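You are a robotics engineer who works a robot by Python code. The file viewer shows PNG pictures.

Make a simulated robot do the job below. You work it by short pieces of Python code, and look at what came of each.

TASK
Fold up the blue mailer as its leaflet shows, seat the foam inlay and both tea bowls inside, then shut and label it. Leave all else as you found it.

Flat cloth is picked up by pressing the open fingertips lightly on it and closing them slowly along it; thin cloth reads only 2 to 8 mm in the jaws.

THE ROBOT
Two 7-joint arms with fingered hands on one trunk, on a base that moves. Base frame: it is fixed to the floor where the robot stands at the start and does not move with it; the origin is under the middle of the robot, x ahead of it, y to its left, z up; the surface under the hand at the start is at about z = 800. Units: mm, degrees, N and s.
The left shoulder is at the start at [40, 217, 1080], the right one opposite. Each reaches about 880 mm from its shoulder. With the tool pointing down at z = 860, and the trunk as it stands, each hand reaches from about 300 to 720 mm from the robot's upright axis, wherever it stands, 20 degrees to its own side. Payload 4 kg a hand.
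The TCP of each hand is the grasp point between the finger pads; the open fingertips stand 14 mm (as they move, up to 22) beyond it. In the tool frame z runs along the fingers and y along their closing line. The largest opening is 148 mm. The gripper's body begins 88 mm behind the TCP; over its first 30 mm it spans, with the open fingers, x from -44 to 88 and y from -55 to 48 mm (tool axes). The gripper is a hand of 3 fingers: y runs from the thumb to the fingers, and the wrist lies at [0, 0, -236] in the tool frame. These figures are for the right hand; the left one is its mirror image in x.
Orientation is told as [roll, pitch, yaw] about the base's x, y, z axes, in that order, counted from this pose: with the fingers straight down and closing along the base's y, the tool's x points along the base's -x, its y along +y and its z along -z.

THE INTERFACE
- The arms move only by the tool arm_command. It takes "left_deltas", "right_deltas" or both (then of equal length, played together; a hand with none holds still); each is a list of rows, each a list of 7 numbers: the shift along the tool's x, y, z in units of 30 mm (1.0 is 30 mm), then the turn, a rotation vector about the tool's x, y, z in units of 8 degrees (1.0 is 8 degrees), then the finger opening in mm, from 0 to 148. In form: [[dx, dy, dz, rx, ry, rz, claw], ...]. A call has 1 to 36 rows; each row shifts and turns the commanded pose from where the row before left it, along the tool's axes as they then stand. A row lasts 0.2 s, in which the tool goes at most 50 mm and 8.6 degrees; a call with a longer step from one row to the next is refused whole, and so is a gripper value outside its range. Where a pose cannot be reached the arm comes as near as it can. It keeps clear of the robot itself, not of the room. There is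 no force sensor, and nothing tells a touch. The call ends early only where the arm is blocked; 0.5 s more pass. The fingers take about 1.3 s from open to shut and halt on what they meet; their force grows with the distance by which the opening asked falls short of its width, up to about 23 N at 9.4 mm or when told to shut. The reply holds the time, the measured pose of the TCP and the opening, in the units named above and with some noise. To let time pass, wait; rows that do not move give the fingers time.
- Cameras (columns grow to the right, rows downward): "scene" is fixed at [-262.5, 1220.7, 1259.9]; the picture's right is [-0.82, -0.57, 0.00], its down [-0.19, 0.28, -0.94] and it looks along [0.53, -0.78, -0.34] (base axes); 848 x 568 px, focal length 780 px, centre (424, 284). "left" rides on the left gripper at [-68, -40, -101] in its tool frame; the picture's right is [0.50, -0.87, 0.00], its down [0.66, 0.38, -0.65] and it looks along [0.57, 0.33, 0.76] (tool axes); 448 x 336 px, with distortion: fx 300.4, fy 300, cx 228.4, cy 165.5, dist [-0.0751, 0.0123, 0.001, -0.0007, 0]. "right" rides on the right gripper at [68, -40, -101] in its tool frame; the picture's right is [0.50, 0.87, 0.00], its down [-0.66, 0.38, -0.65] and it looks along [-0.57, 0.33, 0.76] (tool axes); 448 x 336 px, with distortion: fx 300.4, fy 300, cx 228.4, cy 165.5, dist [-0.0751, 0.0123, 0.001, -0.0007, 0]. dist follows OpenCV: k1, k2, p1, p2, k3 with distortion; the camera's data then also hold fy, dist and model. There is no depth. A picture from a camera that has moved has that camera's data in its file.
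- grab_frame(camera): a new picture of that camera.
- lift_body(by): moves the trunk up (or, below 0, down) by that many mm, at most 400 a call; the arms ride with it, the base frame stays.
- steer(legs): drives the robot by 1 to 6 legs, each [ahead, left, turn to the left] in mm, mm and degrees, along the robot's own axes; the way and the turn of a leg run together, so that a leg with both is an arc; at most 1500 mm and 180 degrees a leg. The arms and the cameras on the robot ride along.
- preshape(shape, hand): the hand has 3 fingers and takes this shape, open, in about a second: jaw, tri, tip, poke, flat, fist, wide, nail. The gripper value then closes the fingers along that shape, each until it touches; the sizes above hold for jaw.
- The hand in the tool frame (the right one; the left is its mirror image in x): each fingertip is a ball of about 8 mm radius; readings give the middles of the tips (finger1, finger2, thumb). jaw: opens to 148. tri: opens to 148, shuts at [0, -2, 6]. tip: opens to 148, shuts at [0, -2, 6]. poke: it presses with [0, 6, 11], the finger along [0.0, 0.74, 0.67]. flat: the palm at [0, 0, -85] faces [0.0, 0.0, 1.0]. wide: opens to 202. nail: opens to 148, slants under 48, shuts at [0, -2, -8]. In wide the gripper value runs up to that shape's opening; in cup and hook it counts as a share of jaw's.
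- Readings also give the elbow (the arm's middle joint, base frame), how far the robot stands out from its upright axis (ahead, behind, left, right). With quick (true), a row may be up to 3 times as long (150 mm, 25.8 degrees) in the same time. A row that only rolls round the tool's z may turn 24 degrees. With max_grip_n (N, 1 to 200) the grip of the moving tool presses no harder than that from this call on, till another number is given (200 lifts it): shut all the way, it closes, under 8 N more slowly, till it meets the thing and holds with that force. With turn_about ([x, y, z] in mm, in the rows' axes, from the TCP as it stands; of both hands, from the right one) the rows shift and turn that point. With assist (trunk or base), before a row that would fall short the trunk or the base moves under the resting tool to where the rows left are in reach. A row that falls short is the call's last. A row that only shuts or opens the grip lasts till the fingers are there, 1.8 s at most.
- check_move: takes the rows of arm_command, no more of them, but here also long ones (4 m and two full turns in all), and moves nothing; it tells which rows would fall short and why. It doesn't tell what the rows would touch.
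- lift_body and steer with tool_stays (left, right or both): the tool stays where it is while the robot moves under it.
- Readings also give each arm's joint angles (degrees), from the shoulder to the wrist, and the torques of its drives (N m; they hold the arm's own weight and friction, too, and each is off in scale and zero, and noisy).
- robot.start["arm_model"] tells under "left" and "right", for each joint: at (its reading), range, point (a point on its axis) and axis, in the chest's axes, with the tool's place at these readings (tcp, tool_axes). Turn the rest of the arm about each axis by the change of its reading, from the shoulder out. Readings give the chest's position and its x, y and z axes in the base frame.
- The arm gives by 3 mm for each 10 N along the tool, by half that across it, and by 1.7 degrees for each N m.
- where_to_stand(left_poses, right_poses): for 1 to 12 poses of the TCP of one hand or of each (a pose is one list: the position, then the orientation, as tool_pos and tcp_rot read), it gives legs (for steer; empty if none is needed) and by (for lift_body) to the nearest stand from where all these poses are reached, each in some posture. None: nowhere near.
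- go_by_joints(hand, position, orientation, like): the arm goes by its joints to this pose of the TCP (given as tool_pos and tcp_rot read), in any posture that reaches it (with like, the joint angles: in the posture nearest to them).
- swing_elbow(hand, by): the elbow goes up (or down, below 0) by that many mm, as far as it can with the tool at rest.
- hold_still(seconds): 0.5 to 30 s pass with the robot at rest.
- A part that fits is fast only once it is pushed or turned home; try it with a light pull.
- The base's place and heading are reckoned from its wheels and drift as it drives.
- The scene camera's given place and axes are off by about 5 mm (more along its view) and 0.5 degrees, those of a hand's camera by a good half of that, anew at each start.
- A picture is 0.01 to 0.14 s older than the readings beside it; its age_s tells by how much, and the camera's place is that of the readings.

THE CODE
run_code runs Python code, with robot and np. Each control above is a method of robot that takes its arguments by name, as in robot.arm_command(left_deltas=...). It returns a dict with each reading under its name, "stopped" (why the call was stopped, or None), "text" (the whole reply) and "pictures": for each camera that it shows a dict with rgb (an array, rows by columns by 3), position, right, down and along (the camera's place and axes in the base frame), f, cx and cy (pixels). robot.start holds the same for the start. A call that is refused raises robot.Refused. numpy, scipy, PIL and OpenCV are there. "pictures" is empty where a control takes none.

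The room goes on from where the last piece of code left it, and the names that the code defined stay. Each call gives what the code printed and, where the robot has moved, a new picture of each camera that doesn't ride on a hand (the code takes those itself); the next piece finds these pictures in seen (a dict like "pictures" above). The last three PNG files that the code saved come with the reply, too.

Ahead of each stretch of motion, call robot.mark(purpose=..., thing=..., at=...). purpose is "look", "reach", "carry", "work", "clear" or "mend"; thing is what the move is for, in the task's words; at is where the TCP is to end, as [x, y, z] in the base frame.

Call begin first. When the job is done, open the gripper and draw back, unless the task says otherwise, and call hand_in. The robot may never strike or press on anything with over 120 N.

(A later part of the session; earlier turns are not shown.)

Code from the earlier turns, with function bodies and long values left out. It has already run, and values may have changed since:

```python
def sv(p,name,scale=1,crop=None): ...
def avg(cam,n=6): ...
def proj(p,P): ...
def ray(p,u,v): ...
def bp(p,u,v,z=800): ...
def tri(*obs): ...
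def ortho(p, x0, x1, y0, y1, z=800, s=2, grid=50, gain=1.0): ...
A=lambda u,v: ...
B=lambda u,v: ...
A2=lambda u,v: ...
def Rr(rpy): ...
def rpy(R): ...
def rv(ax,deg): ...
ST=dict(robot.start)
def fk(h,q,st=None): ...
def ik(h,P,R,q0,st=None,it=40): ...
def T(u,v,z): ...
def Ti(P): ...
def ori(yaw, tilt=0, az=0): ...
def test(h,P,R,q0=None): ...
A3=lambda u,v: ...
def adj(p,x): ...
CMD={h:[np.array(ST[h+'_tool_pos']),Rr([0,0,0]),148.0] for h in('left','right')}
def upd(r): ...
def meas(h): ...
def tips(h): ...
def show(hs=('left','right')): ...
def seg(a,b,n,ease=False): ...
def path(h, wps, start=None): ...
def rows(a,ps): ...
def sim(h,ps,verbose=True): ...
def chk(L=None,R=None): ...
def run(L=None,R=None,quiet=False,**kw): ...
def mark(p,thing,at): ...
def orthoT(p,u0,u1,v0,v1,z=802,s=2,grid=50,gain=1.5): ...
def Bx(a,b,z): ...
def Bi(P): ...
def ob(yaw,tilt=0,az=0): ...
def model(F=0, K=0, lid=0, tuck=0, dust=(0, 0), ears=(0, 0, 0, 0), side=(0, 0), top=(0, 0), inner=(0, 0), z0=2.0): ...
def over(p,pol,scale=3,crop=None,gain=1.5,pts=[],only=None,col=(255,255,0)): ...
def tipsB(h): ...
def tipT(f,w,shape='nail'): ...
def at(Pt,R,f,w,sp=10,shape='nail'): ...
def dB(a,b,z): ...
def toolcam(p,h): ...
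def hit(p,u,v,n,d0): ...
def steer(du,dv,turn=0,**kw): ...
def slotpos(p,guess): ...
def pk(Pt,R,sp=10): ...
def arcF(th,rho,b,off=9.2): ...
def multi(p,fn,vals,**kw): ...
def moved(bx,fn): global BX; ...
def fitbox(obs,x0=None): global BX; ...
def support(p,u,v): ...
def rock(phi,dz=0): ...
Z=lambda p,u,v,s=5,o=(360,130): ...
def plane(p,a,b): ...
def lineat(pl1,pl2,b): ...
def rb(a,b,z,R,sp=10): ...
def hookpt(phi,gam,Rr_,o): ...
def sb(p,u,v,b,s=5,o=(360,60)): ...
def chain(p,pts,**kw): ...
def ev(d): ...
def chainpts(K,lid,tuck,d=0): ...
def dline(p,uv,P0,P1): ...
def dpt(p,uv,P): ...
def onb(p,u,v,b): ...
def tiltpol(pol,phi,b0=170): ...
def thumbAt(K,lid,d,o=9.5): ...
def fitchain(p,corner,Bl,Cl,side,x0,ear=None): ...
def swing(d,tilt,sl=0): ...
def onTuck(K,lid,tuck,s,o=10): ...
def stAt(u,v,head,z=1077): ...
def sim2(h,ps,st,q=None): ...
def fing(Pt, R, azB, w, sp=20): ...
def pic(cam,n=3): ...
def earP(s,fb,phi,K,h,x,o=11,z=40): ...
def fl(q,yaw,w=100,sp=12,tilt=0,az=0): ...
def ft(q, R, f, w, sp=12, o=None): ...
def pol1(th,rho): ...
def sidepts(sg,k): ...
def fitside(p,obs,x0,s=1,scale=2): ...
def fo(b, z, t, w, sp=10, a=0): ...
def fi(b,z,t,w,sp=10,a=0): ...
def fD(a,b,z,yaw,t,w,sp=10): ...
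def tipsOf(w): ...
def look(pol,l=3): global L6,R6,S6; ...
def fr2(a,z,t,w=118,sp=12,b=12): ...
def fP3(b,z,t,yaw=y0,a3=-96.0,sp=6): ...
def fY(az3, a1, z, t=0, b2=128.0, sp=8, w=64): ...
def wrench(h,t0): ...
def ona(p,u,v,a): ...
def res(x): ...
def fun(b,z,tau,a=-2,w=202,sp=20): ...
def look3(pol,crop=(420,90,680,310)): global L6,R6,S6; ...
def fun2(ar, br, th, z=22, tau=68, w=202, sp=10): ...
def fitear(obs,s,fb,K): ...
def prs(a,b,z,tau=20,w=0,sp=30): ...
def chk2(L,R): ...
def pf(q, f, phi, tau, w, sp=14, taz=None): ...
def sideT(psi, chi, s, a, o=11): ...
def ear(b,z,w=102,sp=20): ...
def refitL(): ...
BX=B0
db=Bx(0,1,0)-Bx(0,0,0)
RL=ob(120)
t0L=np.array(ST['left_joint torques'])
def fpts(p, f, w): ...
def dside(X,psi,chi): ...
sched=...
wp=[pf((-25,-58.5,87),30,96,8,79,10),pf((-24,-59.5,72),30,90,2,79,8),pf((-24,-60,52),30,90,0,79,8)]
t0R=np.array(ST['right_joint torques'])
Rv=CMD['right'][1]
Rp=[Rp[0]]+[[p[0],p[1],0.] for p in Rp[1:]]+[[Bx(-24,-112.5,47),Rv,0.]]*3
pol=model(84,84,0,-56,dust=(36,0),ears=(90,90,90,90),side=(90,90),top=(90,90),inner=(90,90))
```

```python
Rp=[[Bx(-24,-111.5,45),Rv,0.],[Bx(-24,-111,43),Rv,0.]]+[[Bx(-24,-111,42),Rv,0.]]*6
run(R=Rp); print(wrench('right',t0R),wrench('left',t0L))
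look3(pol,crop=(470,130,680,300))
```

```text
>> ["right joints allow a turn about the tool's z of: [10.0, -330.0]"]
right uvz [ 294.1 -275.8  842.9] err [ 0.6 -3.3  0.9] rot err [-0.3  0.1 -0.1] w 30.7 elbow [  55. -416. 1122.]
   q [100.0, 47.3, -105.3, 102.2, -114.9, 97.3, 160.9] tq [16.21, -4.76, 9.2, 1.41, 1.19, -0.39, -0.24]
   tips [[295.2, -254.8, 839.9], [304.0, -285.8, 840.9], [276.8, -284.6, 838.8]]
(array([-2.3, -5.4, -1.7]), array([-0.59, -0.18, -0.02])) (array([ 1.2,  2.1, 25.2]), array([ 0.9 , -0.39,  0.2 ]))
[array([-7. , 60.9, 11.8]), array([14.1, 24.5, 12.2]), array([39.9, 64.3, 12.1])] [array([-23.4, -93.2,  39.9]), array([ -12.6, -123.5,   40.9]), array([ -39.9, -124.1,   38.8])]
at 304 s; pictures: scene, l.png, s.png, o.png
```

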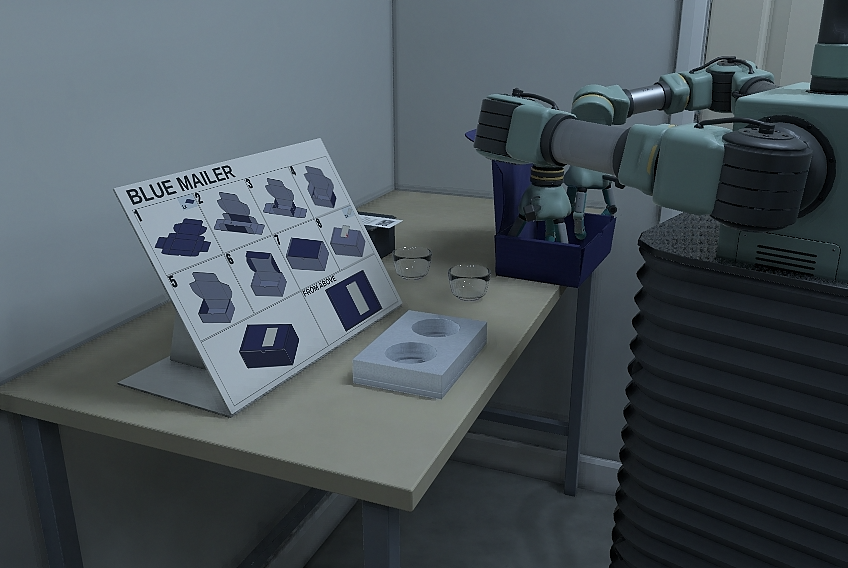

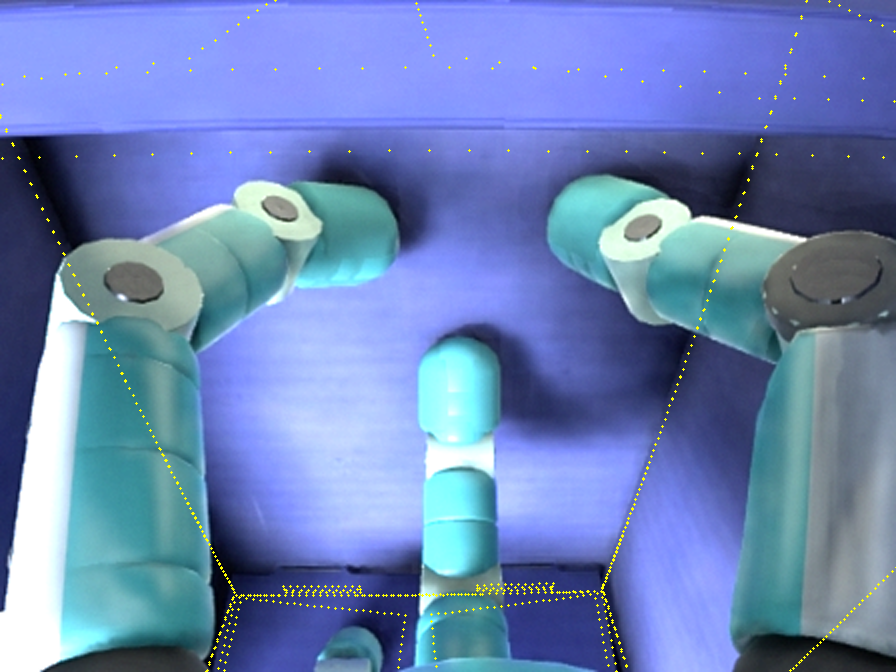

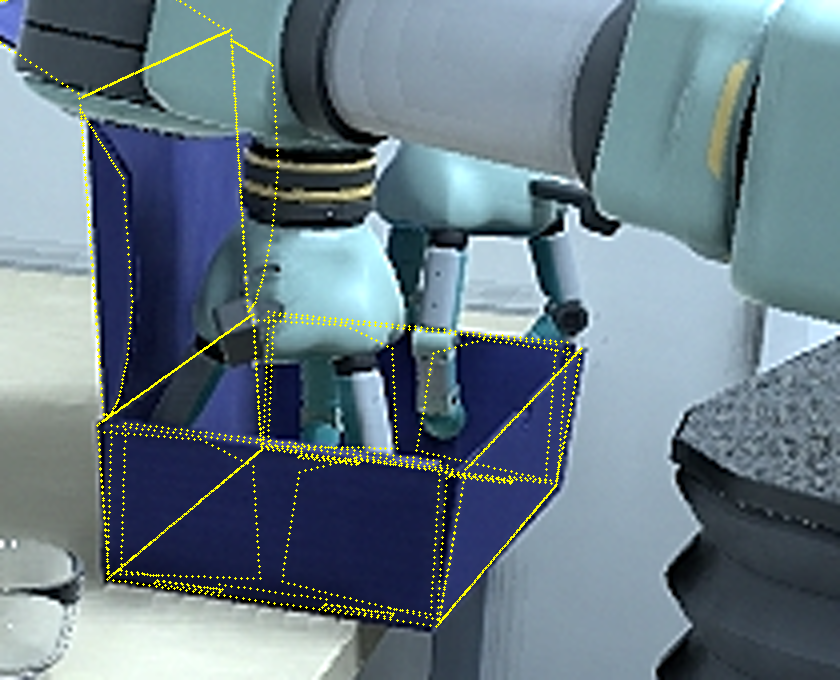

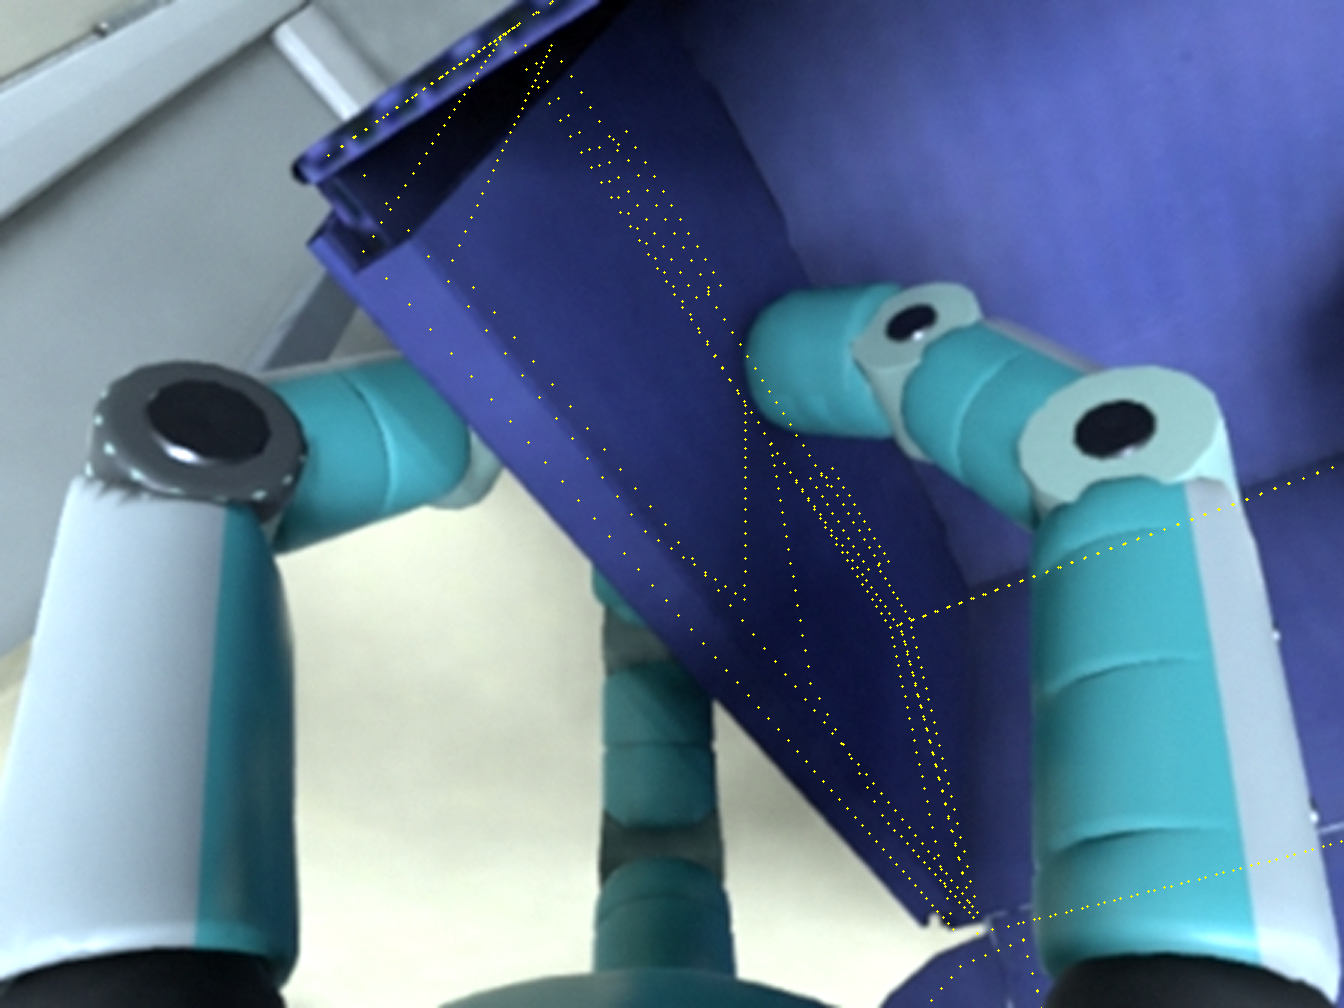

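```python
Rp=[[Bx(-24,-111.5,41),Rv,0.]]*6
run(R=Rp); print(wrench('right',t0R),wrench('left',t0L))
look3(pol,crop=(470,130,680,300))
```

```text
>> ["right joints allow a turn about the tool's z of: [10.0, -330.0]"]
right uvz [ 293.6 -278.2  841.5] err [ 0.1 -5.1  0.5] rot err [-0.4 -0.1 -0. ] w 23.0 elbow [  53. -414. 1118.]
   q [99.9, 47.4, -105.4, 102.2, -115.2, 97.3, 160.9] tq [16.31, -6.84, 10.53, 3.15, 2.07, -0.67, -0.26]
   tips [[292.3, -265.1, 838.7], [298.8, -286.1, 839.9], [281.7, -284.7, 838.6]]
(array([ -0.8, -11.6,  -2.4]), array([-0.47,  0.39, -0.02])) (array([-0.3,  3.9, 26.4]), array([ 0.69, -0.61,  0.21]))
[array([-7.7, 62.1, 12.5]), array([14. , 24.6, 12.1]), array([39.6, 64.5, 12.1])] [array([ -25.6, -103.6,   38.7]), array([ -17.8, -124.2,   39.9]), array([ -34.9, -123.9,   38.6])]
at 305 s; pictures: scene, l.png, s.png, o.png
```

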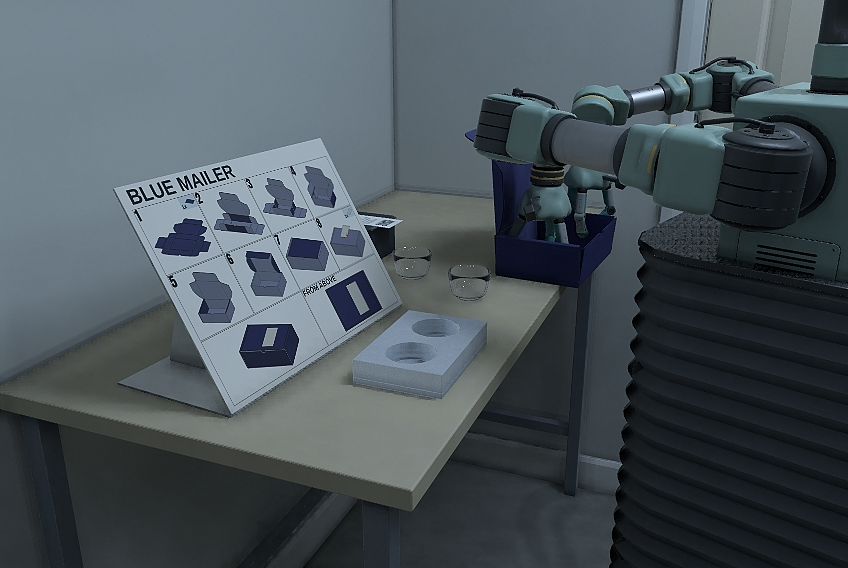

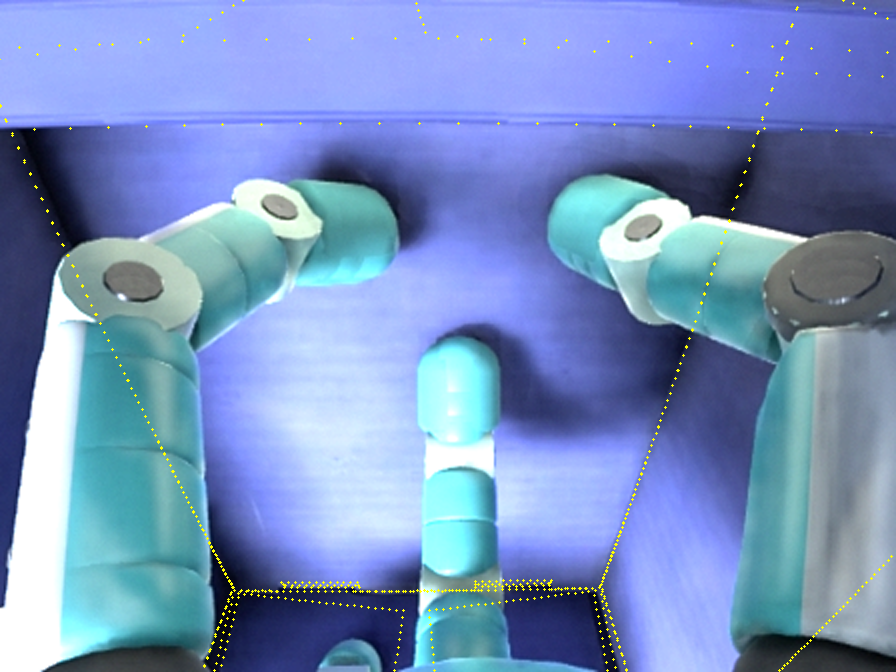

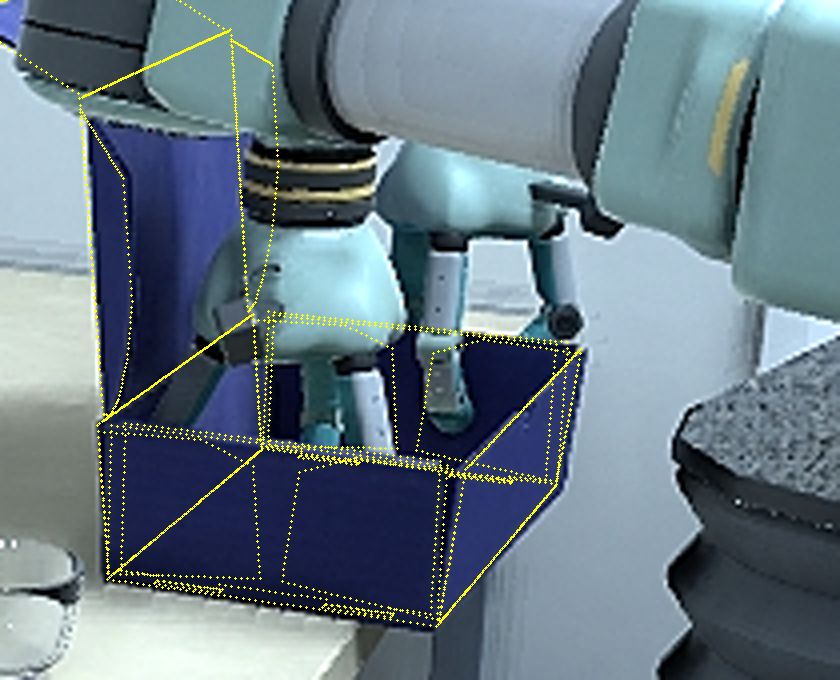

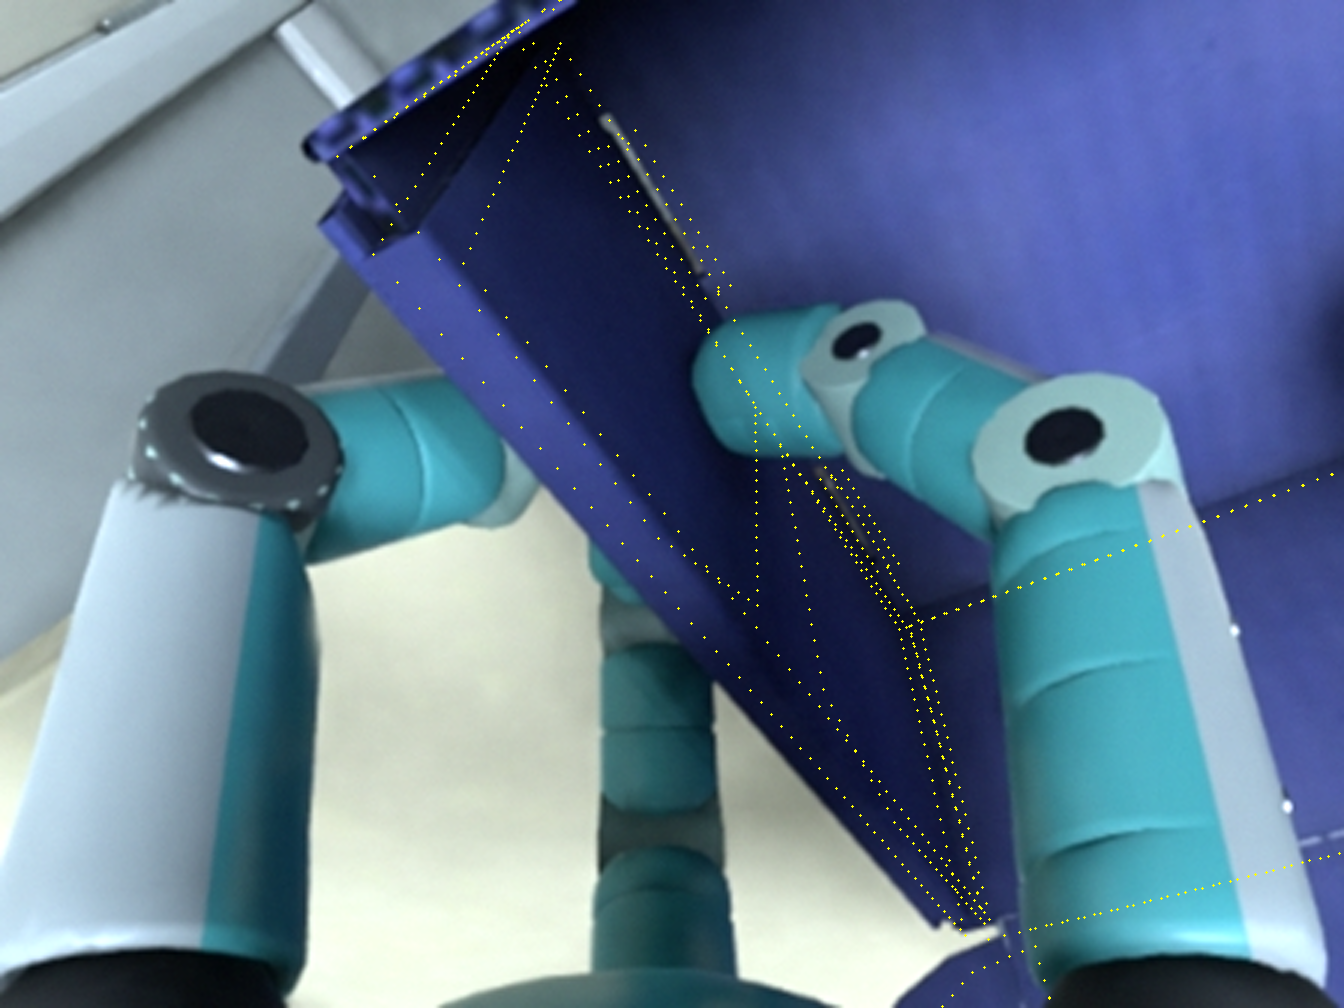

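```python
def prsL(a,b,z,tau=20,w=0,sp=30):
    R=ob(120,tau,270); m=(tipT(150,w,'jaw')+tipT(270,w,'jaw'))/2
    return (Bx(a,b,z)-R@m,R,float(w),sp)
C=np.mean(tipsB('right'),0); Pm,Rm=meas('right'); P,R,_=CMD['right']
Rt=rv(db,-26); Pn=C+Rt@(Pm-C)+(P-Pm)-2.5*db+[0,0,-8]
Rp=path('right',[(P-2.5*db+[0,0,-6],R,0,6),(Pn,Rt@R,0,8)])
Lp=[list(CMD['left'])]*2+path('left',[(Bx(13,46,30),RL,30,14),(Bx(20,10,95),ob(120,6,270),0,24),prsL(24,-106,100,sp=22),prsL(24,-109,95,sp=8)])
print([Bi(Lp[-1][0]+Lp[-1][1]@tipT(f,0,'jaw')).round() for f in (30,150,270)])
sim('left',Lp);sim('right',Rp);chk2(Lp+path('left',[prsL(24,-109,60,sp=10)],start=Lp[-1]),Rp)
```

```text
[array([  24., -120.,   99.]), array([  17., -109.,   95.]), array([  31., -109.,   95.])]
left 15 rows; ik err 0.2 elbow v 74.0 158.0 z 1090.0 end [ 270.   74. 1110.] q [  94.  -19.  -89.   44. -107.   87.   81.]
right 9 rows; ik err 0.1 elbow v -444.0 -415.0 z 1004.0 end [ -25. -444. 1004.] q [  66.   58.  -66.  124. -149.   99.  168.]
every row is in reach
at 305 s; pictures: scene
```

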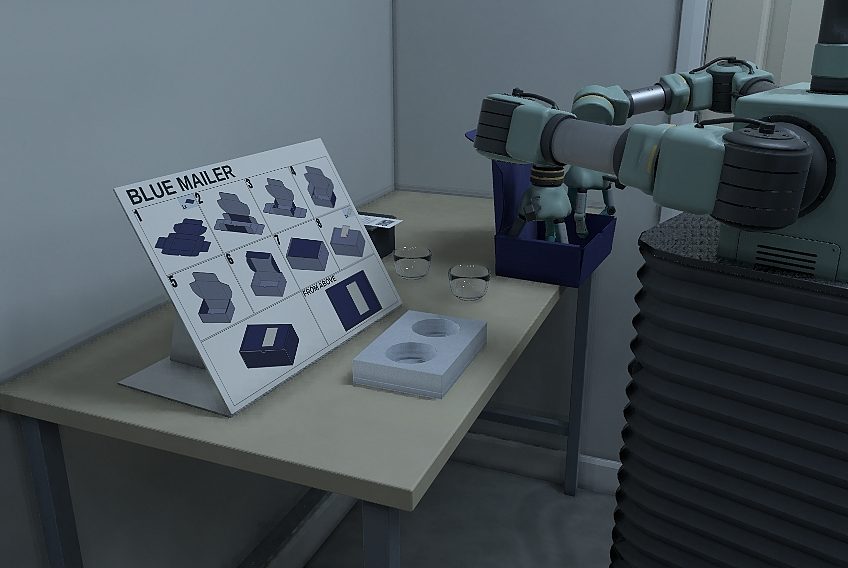

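```python
Lp=[list(CMD['left'])]*6+Lp
mark('reach','blue mailer: top of right double wall',Lp[-1][0])
run(L=Lp,R=Rp); print(wrench('right',t0R)); t0L=np.array(ST['left_joint torques'])
look3(pol,crop=(470,130,680,300))
L6=pic('left',8); sv(over(L6,pol,scale=4,gain=3.5,crop=(60,0,390,180)),'l.png')
```

```text
>> ["left joints allow a turn about the tool's z of: [250.0, -90.0]", "right joints allow a turn about the tool's z of: [20.0, -360.0]"]
left uvz [ 340.4 -274.4  902.7] err [-1.   0.8  0.7] rot err [-0.1 -0.  -0. ] w 0.1 elbow [ 275.   81. 1111.]
   q [95.2, -18.6, -89.6, 46.7, -106.7, 86.3, 82.9] tq [19.09, 2.16, 6.22, 0.33, 0.14, -0.32, -0.04]
   tips [[334.5, -273.5, 897.6], [338.4, -282.1, 898.6], [343.7, -274.8, 896.6]]
right uvz [ 294.  -277.5  840. ] err [ 2.1 -2.   6.1] rot err [-0.1 -0.5  0.1] w 20.5 elbow [ -25. -447. 1029.]
   q [73.3, 60.7, -74.3, 125.0, -144.4, 93.5, 172.6] tq [7.27, -0.1, 2.9, 1.45, 0.95, 0.58, -0.31]
   tips [[295.8, -263.2, 837.9], [296.8, -283.3, 841.8], [287.7, -281.6, 835.4]]
(array([12.6,  4.8, 19.2]), array([-2.4 ,  4.36, -1.02]))
[array([  17.1, -109.4,   97.6]), array([  21.5, -117.8,   98.6]), array([  26.3, -110.1,   96.6])] [array([ -22.2, -101.5,   37.9]), array([ -20. , -121.5,   41.8]), array([ -29.1, -120.4,   35.4])]
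at 310 s; pictures: scene, s.png, o.png, l.png
```

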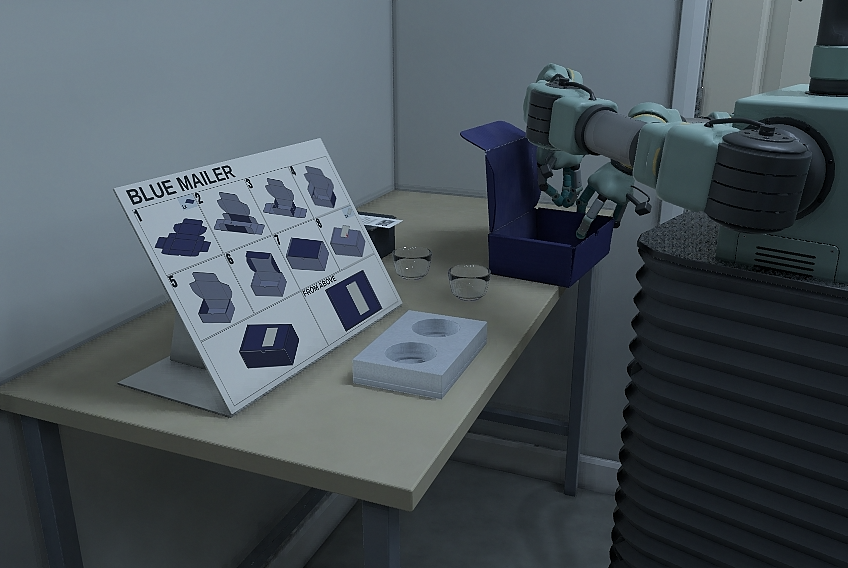

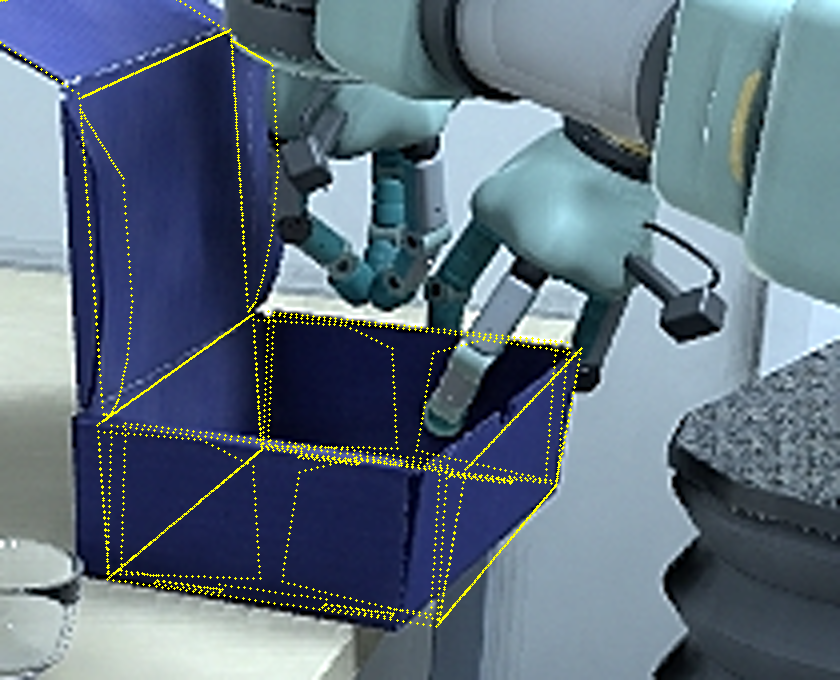

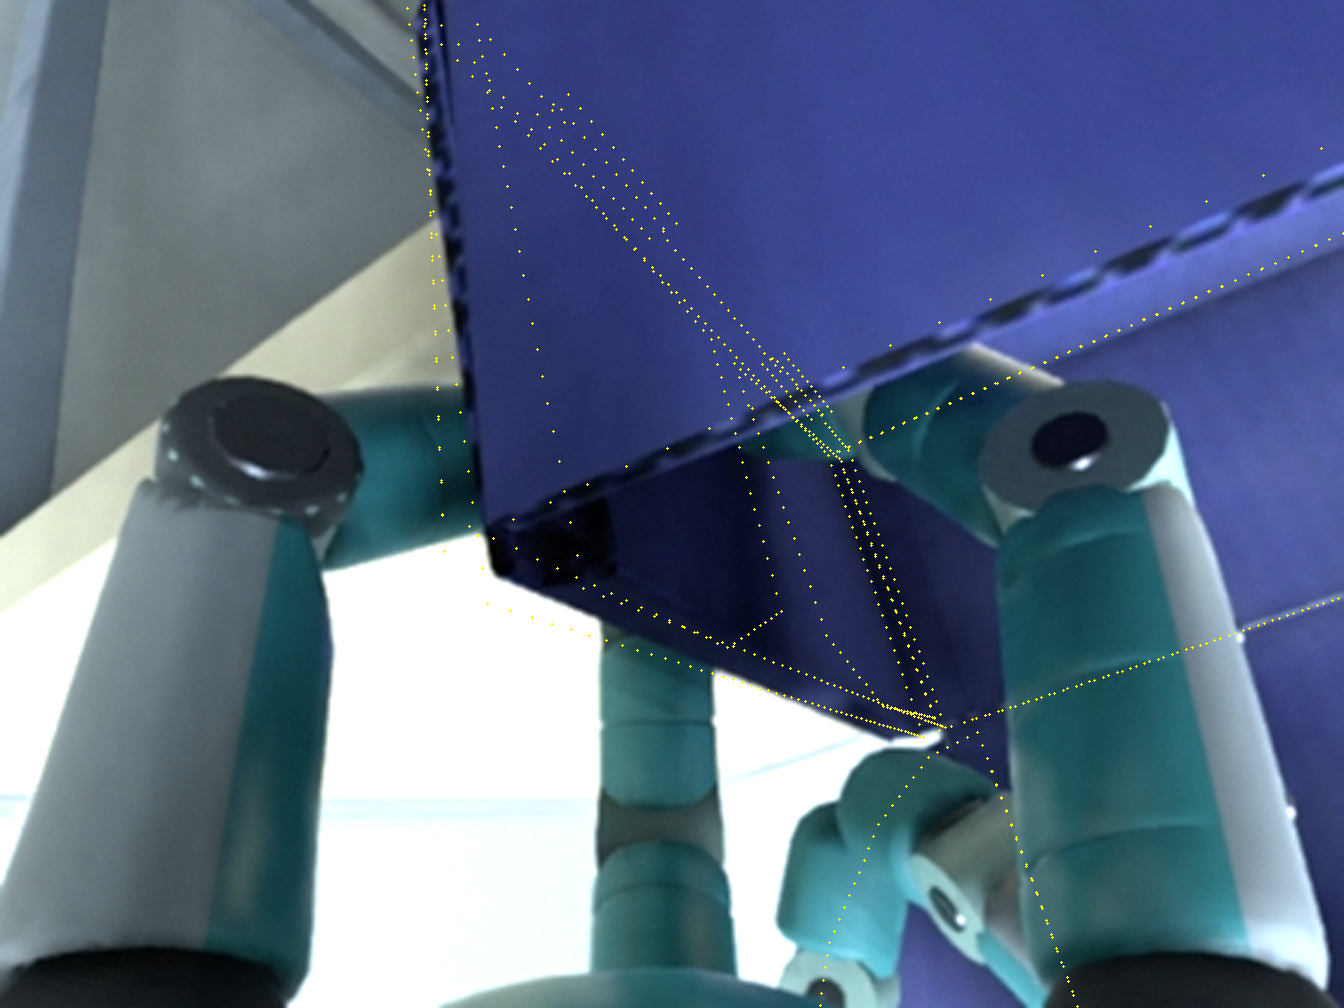

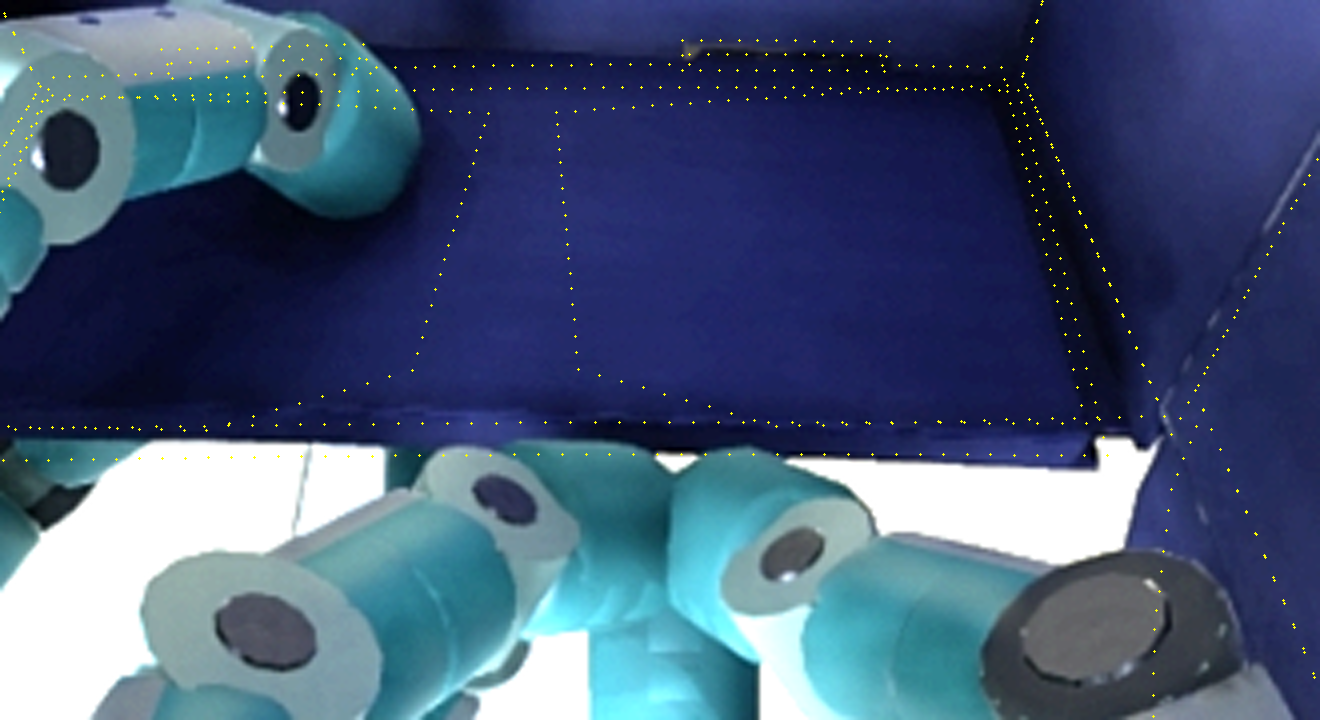

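```python
Lp=path('left',[prsL(24,-110,86,sp=6),prsL(23,-109.5,63,sp=5)])
mark('work','blue mailer: right tabs into their slots',Lp[-1][0])
run(L=Lp); print(wrench('left',t0L),[Bi(t).round(1) for t in tipsB('left')],[Bi(t).round(1) for t in tipsB('right')])
L6=pic('left',8); sv(over(L6,{},scale=4,gain=3.5,crop=(60,0,390,180)),'l.png')
```

```text
>> ["left joints allow a turn about the tool's z of: [250.0, -90.0]"]
left uvz [ 341.1 -272.6  888.3] err [ 0.8  3.1 18.3] rot err [-0.8 -0.7  0.1] w 0.1 elbow [ 278.   81. 1101.]
   q [93.5, -18.4, -90.1, 47.1, -107.6, 84.1, 83.9] tq [0.98, -1.88, -2.84, 1.28, 0.16, 1.23, -0.15]
   tips [[334.1, -273.1, 884.4], [339.7, -281.3, 885.2], [344.3, -273.0, 883.8]]
(array([-3. , 12.3, 35.7]), array([-1.69, -1.  ,  0.5 ])) [array([  16.6, -109. ,   84.4]), array([  22.8, -116.9,   85.2]), array([  26.8, -108.2,   83.8])] [array([ -22.4, -102. ,   37.5]), array([ -20.1, -122. ,   41.4]), array([ -29.3, -120.9,   35. ])]
at 312 s; pictures: scene, l.png
```

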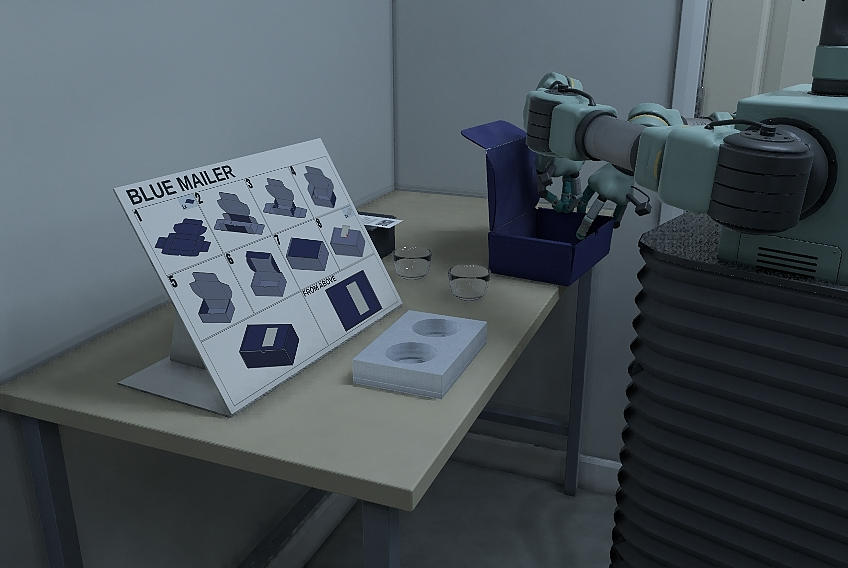

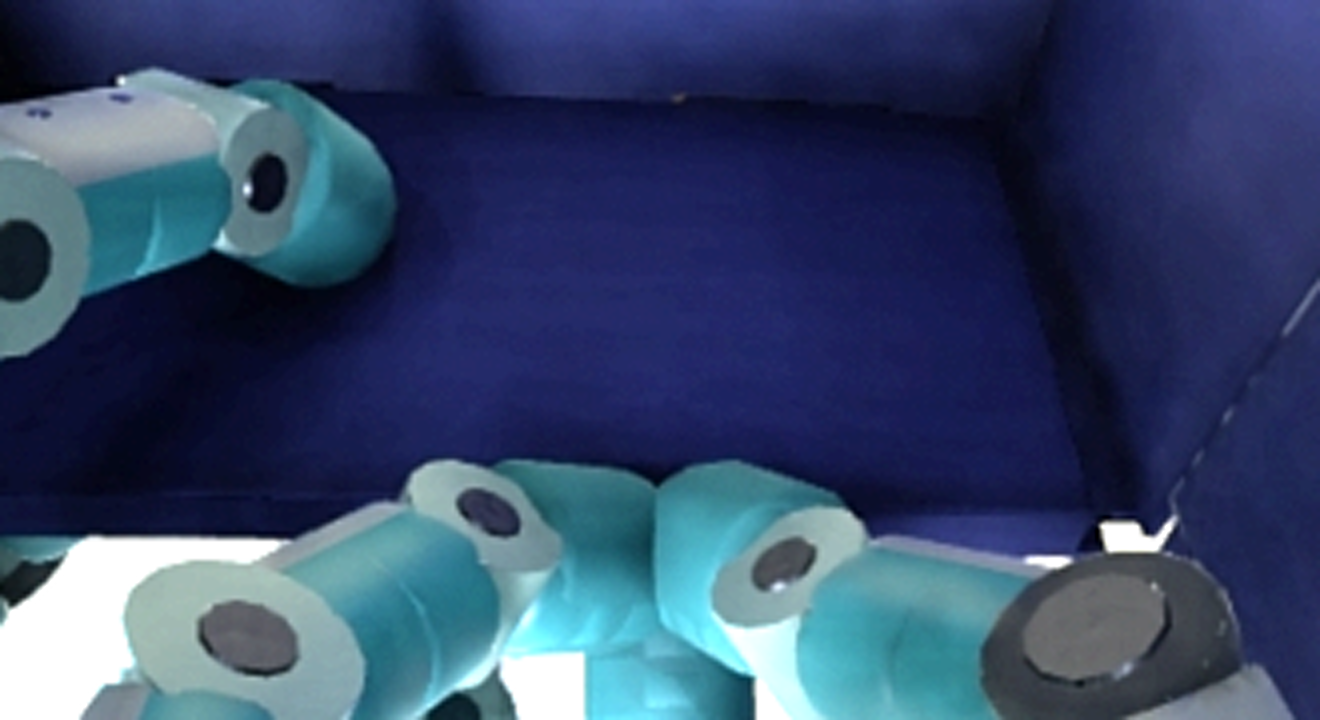

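```python
S6=pic('scene',6)
sv(over(S6,{},scale=5,gain=2.2,crop=(380,110,640,310)),'s.png')
fitbox([(S6,470+396/4,130+629/4,(-76.5,117.5,0)),(L6,60+678/4,98/4,(24.5,-109,2.5)),(L6,60+1085/4,512/4,(72,-108.75,75.5)),(S6,470+77/4,130+411/4,(76.5,117.5,75.5))])
print([Bi(t).round(1) for t in tipsB('right')])
B0=list(BX); Pm,Rm=meas('right'); C=np.mean(tipsB('right'),0); db=Bx(0,1,0)-Bx(0,0,0)
Cb=Bi(C); B1=[410,-185,-20.]
st=stAt(-14,54,-20)
for ut in (0,13,26):
    Ru=rv(db,ut); Pu=C+Ru@(Pm-C); Rz=rv([0,0,1],B1[2]-B0[2]); Pb=Bi(Pu); BX=B1; P1=Bx(*Pb); BX=B0
    ps=path('right',[(Pu,Ru@Rm,0),(P1,Rz@Ru@Rm,0)]); print(ut); sim2('right',ps,st); sim2('right',ps,ST)
```

```text
fit [ 333.3 -163.1   -7.5] res [-0.5  0.2 -0.5 -0.3  0.6  1.1  0.5  1.7]
[array([ -24.3, -104.6,   37.5]), array([ -20.7, -124.4,   41.4]), array([ -29.9, -123.9,   35. ])]
0
  right err 18.7 elbow v -501.0 -484.0 u 55.0 88.0 z 963.0 qmin [  60.   47.  -59.  132. -163.  116.  171.] qmax [  61.   54.  -56.  139. -154.  124.  171.]
  right err 0.2 elbow v -445.0 -417.0 u -29.0 23.0 z 988.0 qmin [  65.   49.  -73.  113. -158.   94.  170.] qmax [  71.   60.  -62.  123. -145.  108.  171.]
13
  right err 0.0 elbow v -497.0 -475.0 u 66.0 117.0 z 979.0 qmin [  63.   44.  -63.  124. -158.  122.  167.] qmax [  67.   52.  -61.  140. -150.  131.  171.]
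  right err 0.0 elbow v -440.0 -414.0 u -9.0 50.0 z 1035.0 qmin [  76.   47.  -78.  101. -139.   98.  162.] qmax [  80.   57.  -76.  118. -135.  105.  168.]
26
  right err 0.0 elbow v -497.0 -469.0 u 67.0 137.0 z 978.0 qmin [  62.   41.  -66.  112. -155.  122.  160.] qmax [  72.   52.  -61.  140. -143.  132.  171.]
  right err 0.0 elbow v -440.0 -394.0 u -9.0 82.0 z 1035.0 qmin [  76.   42.  -83.   86. -140.   98.  152.] qmax [  84.   57.  -76.  118. -129.  113.  167.]
at 312 s; pictures: s.png
```

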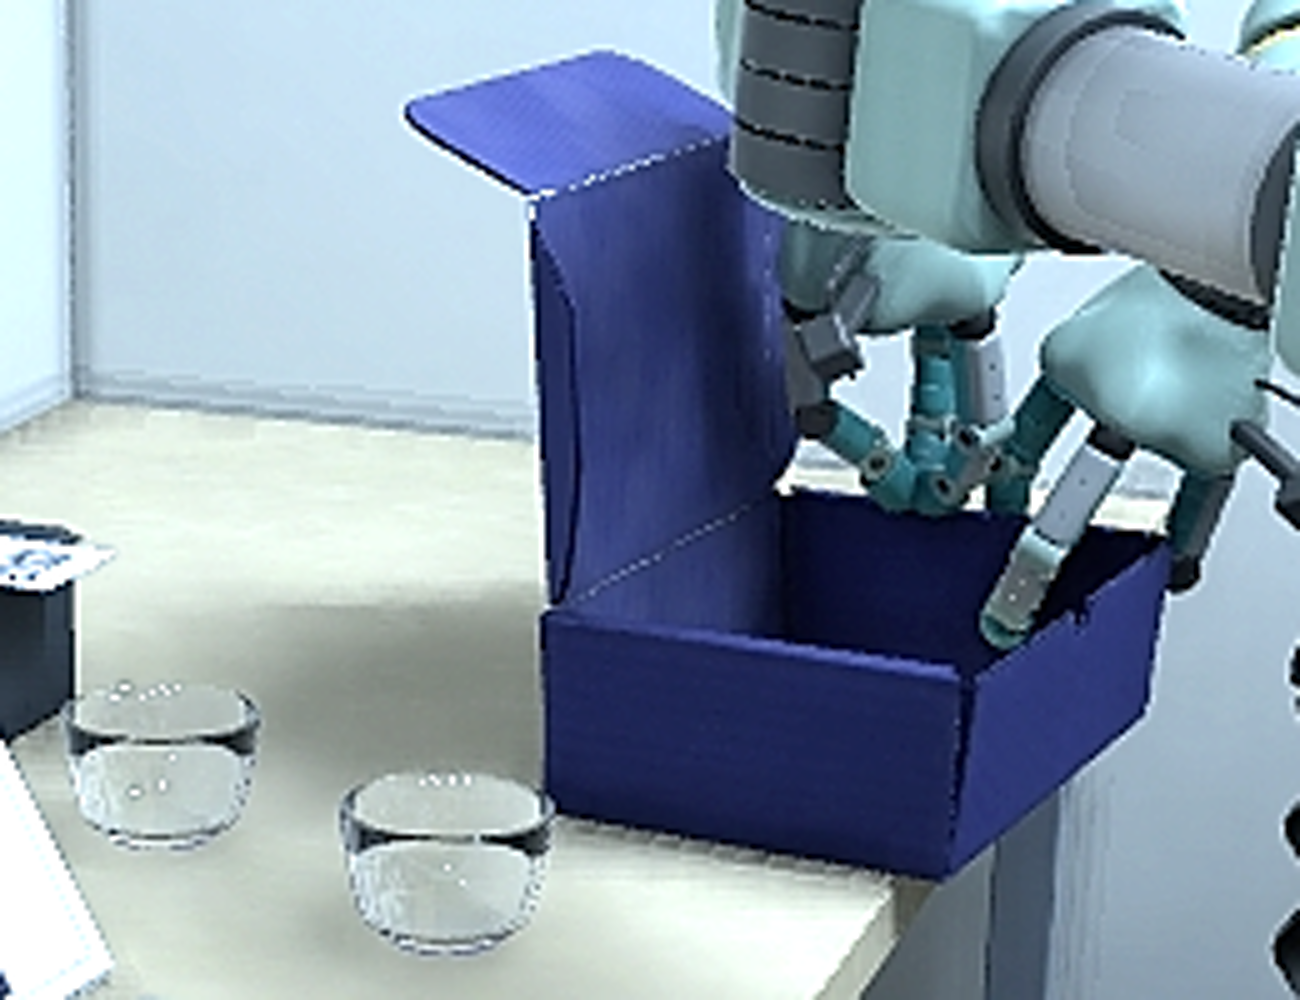

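```python
Ru=rv(db,22); Pu=C+Ru@(Pm-C)+[0,0,-1]; Rz=rv([0,0,1],B1[2]-B0[2]); Pb=Bi(Pu); BX=B1; P1=Bx(*Pb); RL=ob(123); BX=B0
Rp=[list(CMD['right'])]*4+path('right',[(Pu,Ru@Rm,0,10),(P1,Rz@Ru@Rm,0,9)])
Lp=path('left',[prsL(23,-109,104,sp=20),(T(335,-170,915),ob(118,8,270),25,28),(T(334,-65,910),RL,50,28)])
chk2(Lp,Rp); sim('right',Rp); sim('left',Lp)
mark('carry','blue mailer',P1)
run(L=Lp,R=Rp); BX=list(B1)
pol=model(84,84,0,-56,dust=(36,0),ears=(90,90,90,90),side=(90,90),top=(90,90),inner=(90,90))
look3(pol,crop=(400,110,660,310))
```

```text
every row is in reach
right 15 rows; ik err 0.3 elbow v -444.0 -400.0 z 1020.0 end [  72. -400. 1047.] q [  82.   43.  -78.   91. -135.  112.  159.]
left 11 rows; ik err 0.0 elbow v 67.0 213.0 z 1099.0 end [ 333.  213. 1168.] q [ 104.    5.  -99.   86. -106.  101.   78.]
>> ["left joints allow a turn about the tool's z of: [250.0, -120.0]", "right joints allow a turn about the tool's z of: [30.0, -340.0]"]
left uvz [334.2 -65.3 909.9] err [ 0.2 -0.3 -0.1] rot err [-0.1 -0.  -0.2] w 48.9 elbow [ 336.  215. 1175.]
   q [105.3, 4.9, -98.8, 87.6, -105.5, 100.2, 79.4] tq [18.77, 1.72, 7.79, -1.03, 0.09, -0.07, -0.05]
   tips [[311.2, -40.4, 903.3], [324.3, -96.5, 904.0], [365.9, -58.2, 904.3]]
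right uvz [ 348.6 -290.6  838.6] err [ 1.5 -1.9  0.4] rot err [-0.3  0.1  0. ] w 19.9 elbow [  72. -405. 1051.]
   q [83.2, 44.4, -79.9, 92.9, -133.6, 111.3, 161.0] tq [17.52, -0.79, 6.93, 1.06, -0.07, 0.13, -0.19]
   tips [[352.7, -276.7, 836.6], [349.1, -296.7, 838.4], [338.8, -293.1, 836.1]]
[array([-142.3,  102. ,  103.3]), array([-110.8,   53.9,  104. ]), array([-84.9, 104.1, 104.3])] [array([ -22.5, -105.8,   36.6]), array([ -19. , -125.8,   38.4]), array([ -30. , -126. ,   36.1])]
at 316 s; pictures: scene, l.png, s.png, o.png
```

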